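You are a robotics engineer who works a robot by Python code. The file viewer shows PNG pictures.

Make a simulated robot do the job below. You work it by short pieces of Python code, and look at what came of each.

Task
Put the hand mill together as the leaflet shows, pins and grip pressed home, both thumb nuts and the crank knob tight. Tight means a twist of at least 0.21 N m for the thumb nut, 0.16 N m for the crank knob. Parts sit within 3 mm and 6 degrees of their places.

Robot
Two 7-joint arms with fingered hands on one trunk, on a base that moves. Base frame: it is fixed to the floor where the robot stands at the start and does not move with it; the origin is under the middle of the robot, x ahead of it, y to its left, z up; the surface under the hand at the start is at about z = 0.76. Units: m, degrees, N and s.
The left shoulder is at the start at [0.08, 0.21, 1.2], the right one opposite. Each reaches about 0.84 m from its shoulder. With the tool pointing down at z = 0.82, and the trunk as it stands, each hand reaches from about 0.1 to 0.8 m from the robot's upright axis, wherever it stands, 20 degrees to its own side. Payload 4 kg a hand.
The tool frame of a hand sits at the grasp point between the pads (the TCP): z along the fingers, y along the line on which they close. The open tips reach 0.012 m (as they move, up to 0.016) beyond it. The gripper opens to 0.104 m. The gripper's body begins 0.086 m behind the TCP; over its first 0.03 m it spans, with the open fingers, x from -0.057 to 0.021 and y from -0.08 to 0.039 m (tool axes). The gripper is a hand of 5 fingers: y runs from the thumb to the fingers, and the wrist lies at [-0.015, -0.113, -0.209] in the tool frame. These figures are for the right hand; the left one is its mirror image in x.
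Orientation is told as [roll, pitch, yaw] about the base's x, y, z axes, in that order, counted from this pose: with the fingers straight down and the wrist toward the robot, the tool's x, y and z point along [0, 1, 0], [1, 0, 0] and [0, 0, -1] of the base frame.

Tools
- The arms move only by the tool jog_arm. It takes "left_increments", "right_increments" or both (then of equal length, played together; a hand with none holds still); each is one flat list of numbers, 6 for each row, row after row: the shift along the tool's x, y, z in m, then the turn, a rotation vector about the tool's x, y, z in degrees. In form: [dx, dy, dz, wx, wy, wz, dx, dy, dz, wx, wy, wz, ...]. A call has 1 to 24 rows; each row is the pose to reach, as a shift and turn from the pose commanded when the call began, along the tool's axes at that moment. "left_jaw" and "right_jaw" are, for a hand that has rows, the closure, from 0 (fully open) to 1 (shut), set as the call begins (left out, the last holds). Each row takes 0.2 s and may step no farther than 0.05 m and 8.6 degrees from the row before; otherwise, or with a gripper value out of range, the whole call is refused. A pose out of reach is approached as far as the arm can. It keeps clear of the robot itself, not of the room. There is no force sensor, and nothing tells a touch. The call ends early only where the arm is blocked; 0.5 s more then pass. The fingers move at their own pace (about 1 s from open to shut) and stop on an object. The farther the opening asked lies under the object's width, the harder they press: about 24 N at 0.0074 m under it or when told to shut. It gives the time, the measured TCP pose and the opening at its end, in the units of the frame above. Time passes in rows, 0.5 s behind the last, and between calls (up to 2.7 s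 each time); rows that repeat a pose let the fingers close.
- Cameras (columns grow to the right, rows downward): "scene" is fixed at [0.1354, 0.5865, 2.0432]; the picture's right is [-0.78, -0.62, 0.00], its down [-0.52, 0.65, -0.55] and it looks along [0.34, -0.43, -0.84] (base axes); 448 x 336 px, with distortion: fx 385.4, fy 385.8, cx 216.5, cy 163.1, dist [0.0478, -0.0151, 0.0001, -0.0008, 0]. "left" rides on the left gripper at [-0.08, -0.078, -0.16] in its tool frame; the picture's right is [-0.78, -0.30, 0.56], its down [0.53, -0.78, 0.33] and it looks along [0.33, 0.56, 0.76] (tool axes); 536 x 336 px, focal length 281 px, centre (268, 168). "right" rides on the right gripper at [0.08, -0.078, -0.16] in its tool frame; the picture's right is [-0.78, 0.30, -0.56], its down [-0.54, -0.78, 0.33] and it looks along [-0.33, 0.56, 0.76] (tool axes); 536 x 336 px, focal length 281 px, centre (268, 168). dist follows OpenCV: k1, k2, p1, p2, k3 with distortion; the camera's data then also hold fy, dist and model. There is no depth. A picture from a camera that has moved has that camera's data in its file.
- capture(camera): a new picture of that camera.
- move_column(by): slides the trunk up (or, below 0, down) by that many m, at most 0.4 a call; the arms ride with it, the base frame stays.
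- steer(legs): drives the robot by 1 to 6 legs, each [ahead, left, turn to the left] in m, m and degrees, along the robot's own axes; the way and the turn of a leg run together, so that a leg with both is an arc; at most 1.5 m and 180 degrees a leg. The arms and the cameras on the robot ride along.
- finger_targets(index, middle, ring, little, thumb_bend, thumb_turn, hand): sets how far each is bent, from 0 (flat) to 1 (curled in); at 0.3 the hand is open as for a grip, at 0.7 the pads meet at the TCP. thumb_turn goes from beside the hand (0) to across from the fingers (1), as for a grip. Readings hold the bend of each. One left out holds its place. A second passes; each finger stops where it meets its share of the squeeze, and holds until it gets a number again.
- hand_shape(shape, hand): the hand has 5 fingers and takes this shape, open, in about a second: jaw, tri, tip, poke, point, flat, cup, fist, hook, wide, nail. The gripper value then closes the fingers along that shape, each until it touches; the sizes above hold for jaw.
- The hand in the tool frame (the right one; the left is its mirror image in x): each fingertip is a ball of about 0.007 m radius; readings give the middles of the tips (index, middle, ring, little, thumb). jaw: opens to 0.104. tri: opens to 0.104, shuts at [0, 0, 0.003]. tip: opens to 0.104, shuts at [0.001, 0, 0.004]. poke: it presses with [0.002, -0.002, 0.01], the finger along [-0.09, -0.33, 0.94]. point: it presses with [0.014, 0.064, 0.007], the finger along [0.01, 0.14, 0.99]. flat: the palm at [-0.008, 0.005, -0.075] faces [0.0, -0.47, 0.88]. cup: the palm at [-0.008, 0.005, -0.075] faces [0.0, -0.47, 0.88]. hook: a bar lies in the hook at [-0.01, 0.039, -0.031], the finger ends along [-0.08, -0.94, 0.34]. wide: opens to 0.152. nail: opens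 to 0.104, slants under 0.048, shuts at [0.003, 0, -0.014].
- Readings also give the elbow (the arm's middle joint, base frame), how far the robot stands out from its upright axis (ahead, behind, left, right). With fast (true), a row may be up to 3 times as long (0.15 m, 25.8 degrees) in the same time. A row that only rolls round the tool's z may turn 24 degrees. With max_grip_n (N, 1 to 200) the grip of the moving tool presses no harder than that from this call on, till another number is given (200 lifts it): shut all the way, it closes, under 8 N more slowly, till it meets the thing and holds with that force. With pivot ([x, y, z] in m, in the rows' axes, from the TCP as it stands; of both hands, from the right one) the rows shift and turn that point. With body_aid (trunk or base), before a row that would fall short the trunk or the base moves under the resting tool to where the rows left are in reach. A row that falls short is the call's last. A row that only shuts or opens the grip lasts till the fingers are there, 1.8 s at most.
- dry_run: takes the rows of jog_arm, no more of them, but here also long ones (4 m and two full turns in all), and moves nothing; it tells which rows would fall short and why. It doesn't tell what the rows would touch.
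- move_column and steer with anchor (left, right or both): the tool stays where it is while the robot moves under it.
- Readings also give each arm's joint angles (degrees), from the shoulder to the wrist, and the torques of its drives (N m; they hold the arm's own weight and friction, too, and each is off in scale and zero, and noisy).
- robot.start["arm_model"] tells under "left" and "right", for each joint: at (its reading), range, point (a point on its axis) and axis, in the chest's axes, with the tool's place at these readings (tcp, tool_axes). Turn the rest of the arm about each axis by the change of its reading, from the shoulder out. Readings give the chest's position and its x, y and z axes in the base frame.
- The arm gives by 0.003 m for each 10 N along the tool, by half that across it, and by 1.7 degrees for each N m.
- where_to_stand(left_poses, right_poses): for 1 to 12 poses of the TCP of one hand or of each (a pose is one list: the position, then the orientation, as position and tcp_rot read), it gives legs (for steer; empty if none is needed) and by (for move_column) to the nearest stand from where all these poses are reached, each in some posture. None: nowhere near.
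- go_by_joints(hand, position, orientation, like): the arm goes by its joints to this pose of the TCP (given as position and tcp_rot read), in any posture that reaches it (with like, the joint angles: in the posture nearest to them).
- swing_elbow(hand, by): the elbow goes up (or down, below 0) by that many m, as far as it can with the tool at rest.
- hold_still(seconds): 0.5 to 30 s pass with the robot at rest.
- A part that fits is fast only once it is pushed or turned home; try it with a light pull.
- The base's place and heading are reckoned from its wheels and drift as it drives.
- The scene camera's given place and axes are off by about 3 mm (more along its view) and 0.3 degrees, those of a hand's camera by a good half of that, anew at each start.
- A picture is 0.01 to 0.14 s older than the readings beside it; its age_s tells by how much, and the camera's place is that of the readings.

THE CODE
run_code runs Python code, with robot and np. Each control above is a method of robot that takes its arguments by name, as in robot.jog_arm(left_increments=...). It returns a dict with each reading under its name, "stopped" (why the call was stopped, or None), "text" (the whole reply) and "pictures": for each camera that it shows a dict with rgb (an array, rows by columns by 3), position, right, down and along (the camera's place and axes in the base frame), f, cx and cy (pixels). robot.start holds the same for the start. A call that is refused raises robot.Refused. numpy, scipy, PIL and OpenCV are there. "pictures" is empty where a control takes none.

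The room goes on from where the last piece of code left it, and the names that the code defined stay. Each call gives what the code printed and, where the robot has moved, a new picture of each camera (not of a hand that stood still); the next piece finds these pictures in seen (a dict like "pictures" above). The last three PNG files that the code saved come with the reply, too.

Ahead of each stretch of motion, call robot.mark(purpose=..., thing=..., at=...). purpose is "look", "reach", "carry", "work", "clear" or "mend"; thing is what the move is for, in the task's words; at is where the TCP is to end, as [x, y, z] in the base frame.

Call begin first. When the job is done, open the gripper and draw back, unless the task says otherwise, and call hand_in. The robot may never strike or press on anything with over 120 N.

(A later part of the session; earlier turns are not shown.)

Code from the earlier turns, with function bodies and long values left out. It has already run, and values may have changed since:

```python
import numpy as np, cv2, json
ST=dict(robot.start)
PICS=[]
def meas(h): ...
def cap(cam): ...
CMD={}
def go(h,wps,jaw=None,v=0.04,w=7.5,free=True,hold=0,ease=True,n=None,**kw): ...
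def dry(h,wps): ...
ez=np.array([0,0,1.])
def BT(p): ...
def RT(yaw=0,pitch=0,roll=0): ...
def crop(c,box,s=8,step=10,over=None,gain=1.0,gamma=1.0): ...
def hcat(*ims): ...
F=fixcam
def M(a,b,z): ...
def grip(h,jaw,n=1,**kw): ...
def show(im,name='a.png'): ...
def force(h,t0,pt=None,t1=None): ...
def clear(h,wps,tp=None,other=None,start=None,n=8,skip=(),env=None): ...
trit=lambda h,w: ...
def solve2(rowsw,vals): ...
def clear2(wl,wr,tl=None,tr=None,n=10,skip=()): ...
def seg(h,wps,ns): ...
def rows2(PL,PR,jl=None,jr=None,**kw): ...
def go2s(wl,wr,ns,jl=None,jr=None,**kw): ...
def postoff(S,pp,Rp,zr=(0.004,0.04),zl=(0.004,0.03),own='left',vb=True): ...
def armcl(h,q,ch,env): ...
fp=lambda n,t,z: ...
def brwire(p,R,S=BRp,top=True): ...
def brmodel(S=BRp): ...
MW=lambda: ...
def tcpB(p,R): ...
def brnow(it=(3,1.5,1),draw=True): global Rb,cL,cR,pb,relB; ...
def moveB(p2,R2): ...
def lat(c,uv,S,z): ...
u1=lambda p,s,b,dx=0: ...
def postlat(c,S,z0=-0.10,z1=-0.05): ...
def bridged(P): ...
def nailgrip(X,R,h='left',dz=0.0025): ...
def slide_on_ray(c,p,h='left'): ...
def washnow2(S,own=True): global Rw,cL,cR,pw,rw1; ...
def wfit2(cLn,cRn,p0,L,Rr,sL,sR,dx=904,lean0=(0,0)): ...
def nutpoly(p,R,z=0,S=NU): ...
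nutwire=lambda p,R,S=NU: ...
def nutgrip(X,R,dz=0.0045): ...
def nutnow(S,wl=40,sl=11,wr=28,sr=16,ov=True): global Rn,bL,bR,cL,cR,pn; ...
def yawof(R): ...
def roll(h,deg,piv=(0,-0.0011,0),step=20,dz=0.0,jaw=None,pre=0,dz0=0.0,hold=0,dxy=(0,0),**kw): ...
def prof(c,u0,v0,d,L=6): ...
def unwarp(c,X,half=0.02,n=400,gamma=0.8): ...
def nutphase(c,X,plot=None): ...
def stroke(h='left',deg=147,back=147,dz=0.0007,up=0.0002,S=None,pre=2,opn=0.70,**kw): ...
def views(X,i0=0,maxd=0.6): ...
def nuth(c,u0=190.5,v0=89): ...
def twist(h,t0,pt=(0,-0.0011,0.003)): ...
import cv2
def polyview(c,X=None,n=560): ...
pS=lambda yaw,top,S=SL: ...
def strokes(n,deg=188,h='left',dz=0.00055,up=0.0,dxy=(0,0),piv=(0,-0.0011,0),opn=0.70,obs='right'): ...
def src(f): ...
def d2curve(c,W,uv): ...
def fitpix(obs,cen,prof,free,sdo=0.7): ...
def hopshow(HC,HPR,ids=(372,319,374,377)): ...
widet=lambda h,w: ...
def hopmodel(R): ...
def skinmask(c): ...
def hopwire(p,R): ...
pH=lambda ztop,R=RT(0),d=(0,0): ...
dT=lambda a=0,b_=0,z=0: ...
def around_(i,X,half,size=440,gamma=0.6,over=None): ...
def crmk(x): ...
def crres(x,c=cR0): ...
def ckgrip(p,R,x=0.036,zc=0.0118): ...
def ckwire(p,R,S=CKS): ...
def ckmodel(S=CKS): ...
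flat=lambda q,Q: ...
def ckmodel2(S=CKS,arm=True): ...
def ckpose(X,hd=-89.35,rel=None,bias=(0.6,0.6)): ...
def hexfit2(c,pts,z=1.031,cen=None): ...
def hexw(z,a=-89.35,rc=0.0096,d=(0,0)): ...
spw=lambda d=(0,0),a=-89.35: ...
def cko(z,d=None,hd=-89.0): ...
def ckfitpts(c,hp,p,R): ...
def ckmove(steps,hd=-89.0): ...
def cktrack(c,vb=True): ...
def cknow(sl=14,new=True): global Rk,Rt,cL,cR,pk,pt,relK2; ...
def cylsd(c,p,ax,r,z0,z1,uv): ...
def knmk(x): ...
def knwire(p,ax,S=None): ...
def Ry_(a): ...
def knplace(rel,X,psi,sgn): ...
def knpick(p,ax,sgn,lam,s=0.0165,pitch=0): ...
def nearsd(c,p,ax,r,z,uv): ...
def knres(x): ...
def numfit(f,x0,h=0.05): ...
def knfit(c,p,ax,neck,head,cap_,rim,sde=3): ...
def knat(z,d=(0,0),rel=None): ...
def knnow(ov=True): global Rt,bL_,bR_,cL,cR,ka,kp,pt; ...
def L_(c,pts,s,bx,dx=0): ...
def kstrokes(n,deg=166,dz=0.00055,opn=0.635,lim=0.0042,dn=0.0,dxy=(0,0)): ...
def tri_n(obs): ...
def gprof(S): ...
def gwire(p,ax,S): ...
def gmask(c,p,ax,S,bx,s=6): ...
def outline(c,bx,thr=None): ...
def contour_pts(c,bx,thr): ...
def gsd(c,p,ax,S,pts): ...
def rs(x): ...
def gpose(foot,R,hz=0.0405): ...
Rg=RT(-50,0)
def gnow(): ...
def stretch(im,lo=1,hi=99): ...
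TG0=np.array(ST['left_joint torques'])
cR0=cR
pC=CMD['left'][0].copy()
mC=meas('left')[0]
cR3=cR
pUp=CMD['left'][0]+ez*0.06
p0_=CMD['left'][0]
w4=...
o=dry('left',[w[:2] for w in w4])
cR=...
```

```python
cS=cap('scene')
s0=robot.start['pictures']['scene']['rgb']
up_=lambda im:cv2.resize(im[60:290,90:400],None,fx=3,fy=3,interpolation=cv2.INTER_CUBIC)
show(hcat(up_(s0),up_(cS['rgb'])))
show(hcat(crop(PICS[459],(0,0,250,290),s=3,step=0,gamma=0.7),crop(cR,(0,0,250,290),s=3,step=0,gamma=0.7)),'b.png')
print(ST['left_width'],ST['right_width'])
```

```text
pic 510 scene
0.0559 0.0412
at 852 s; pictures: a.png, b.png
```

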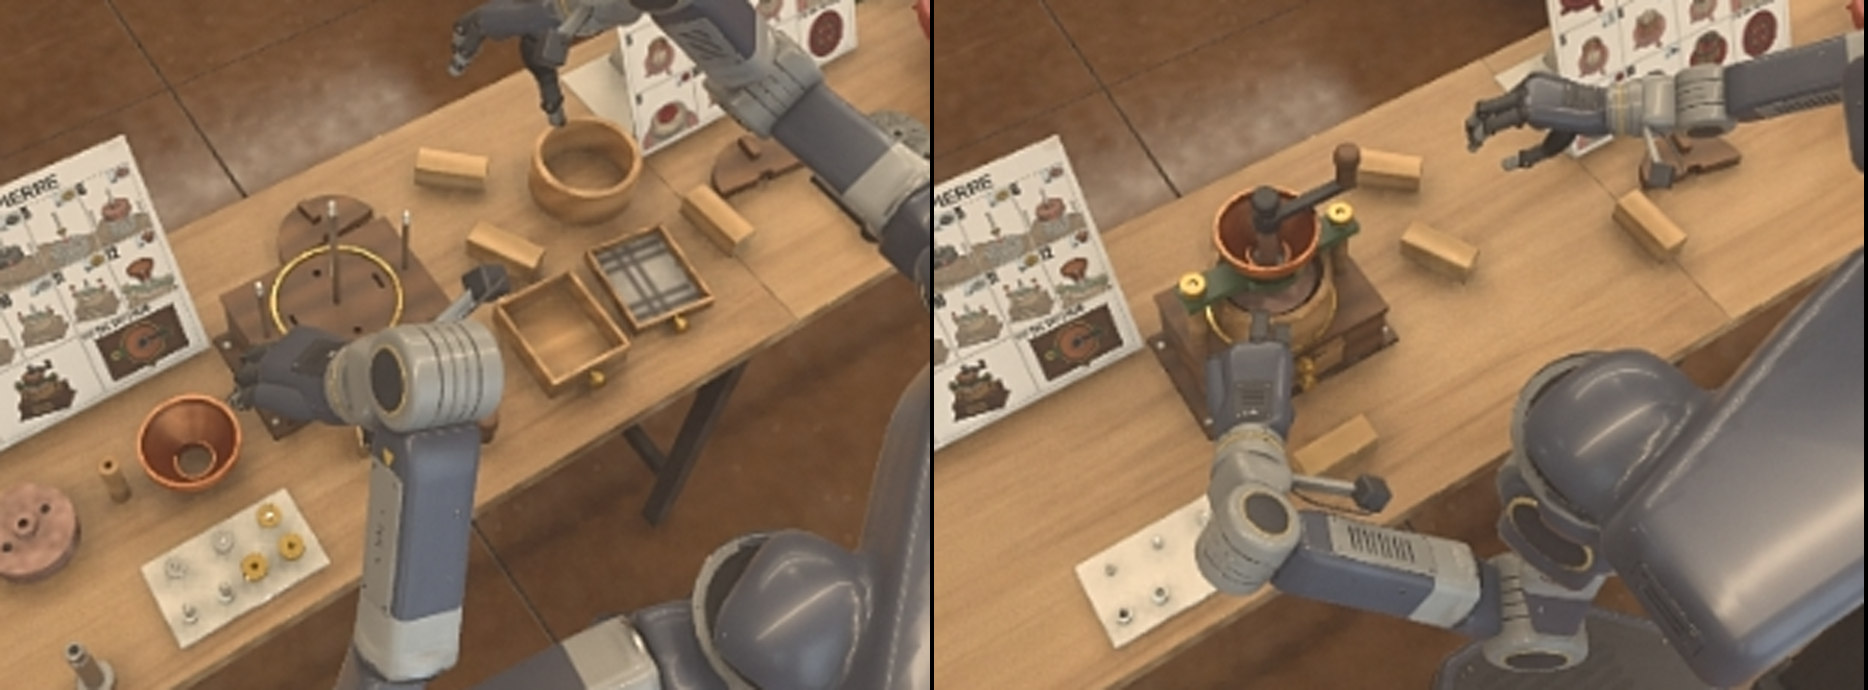

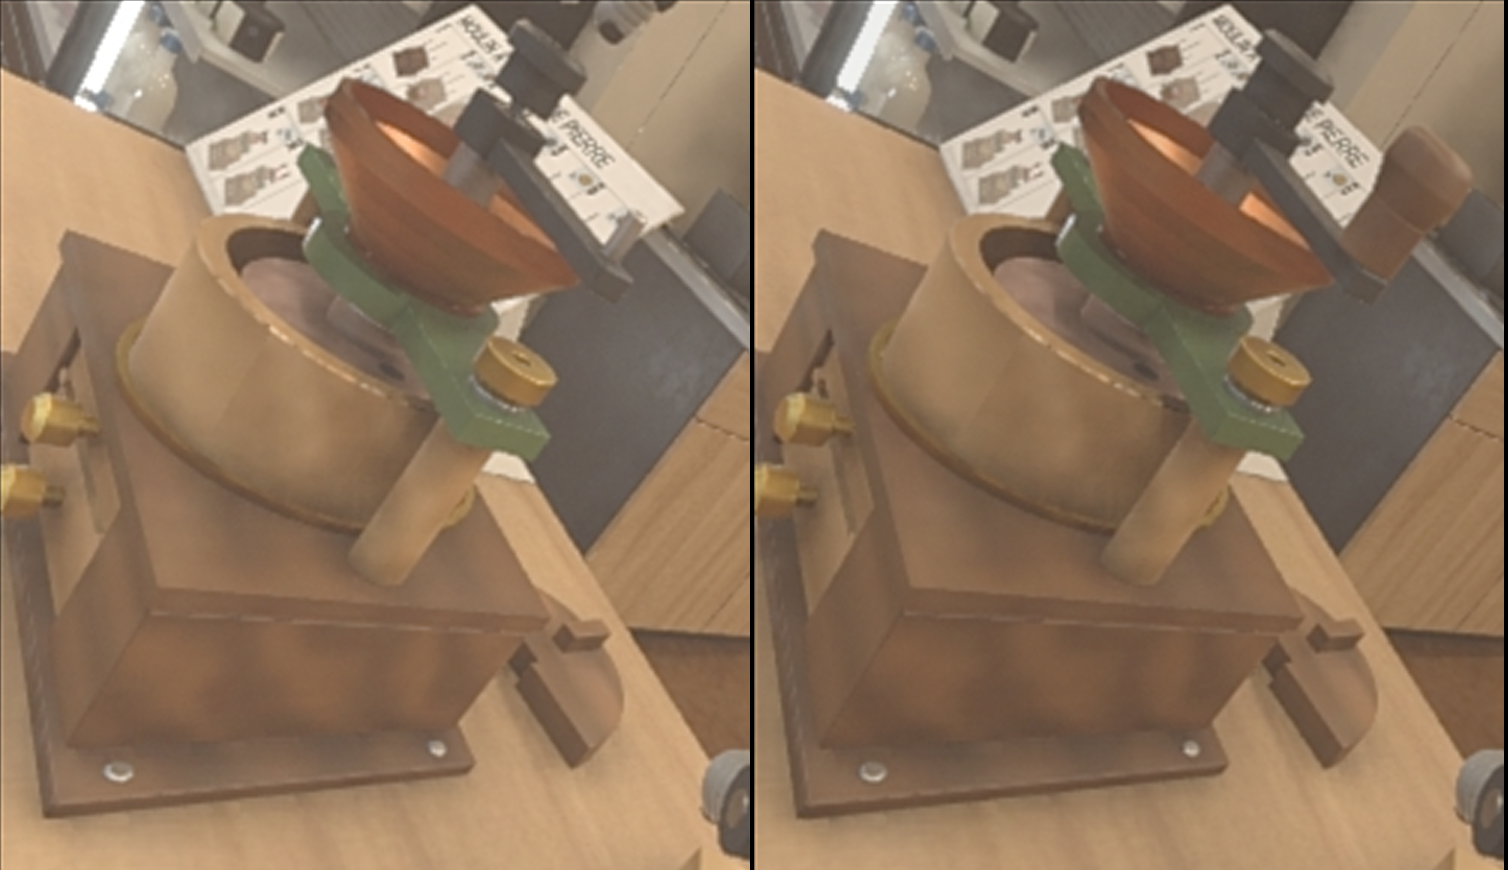

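Request:
hand_in()

```text
Handed in.
```

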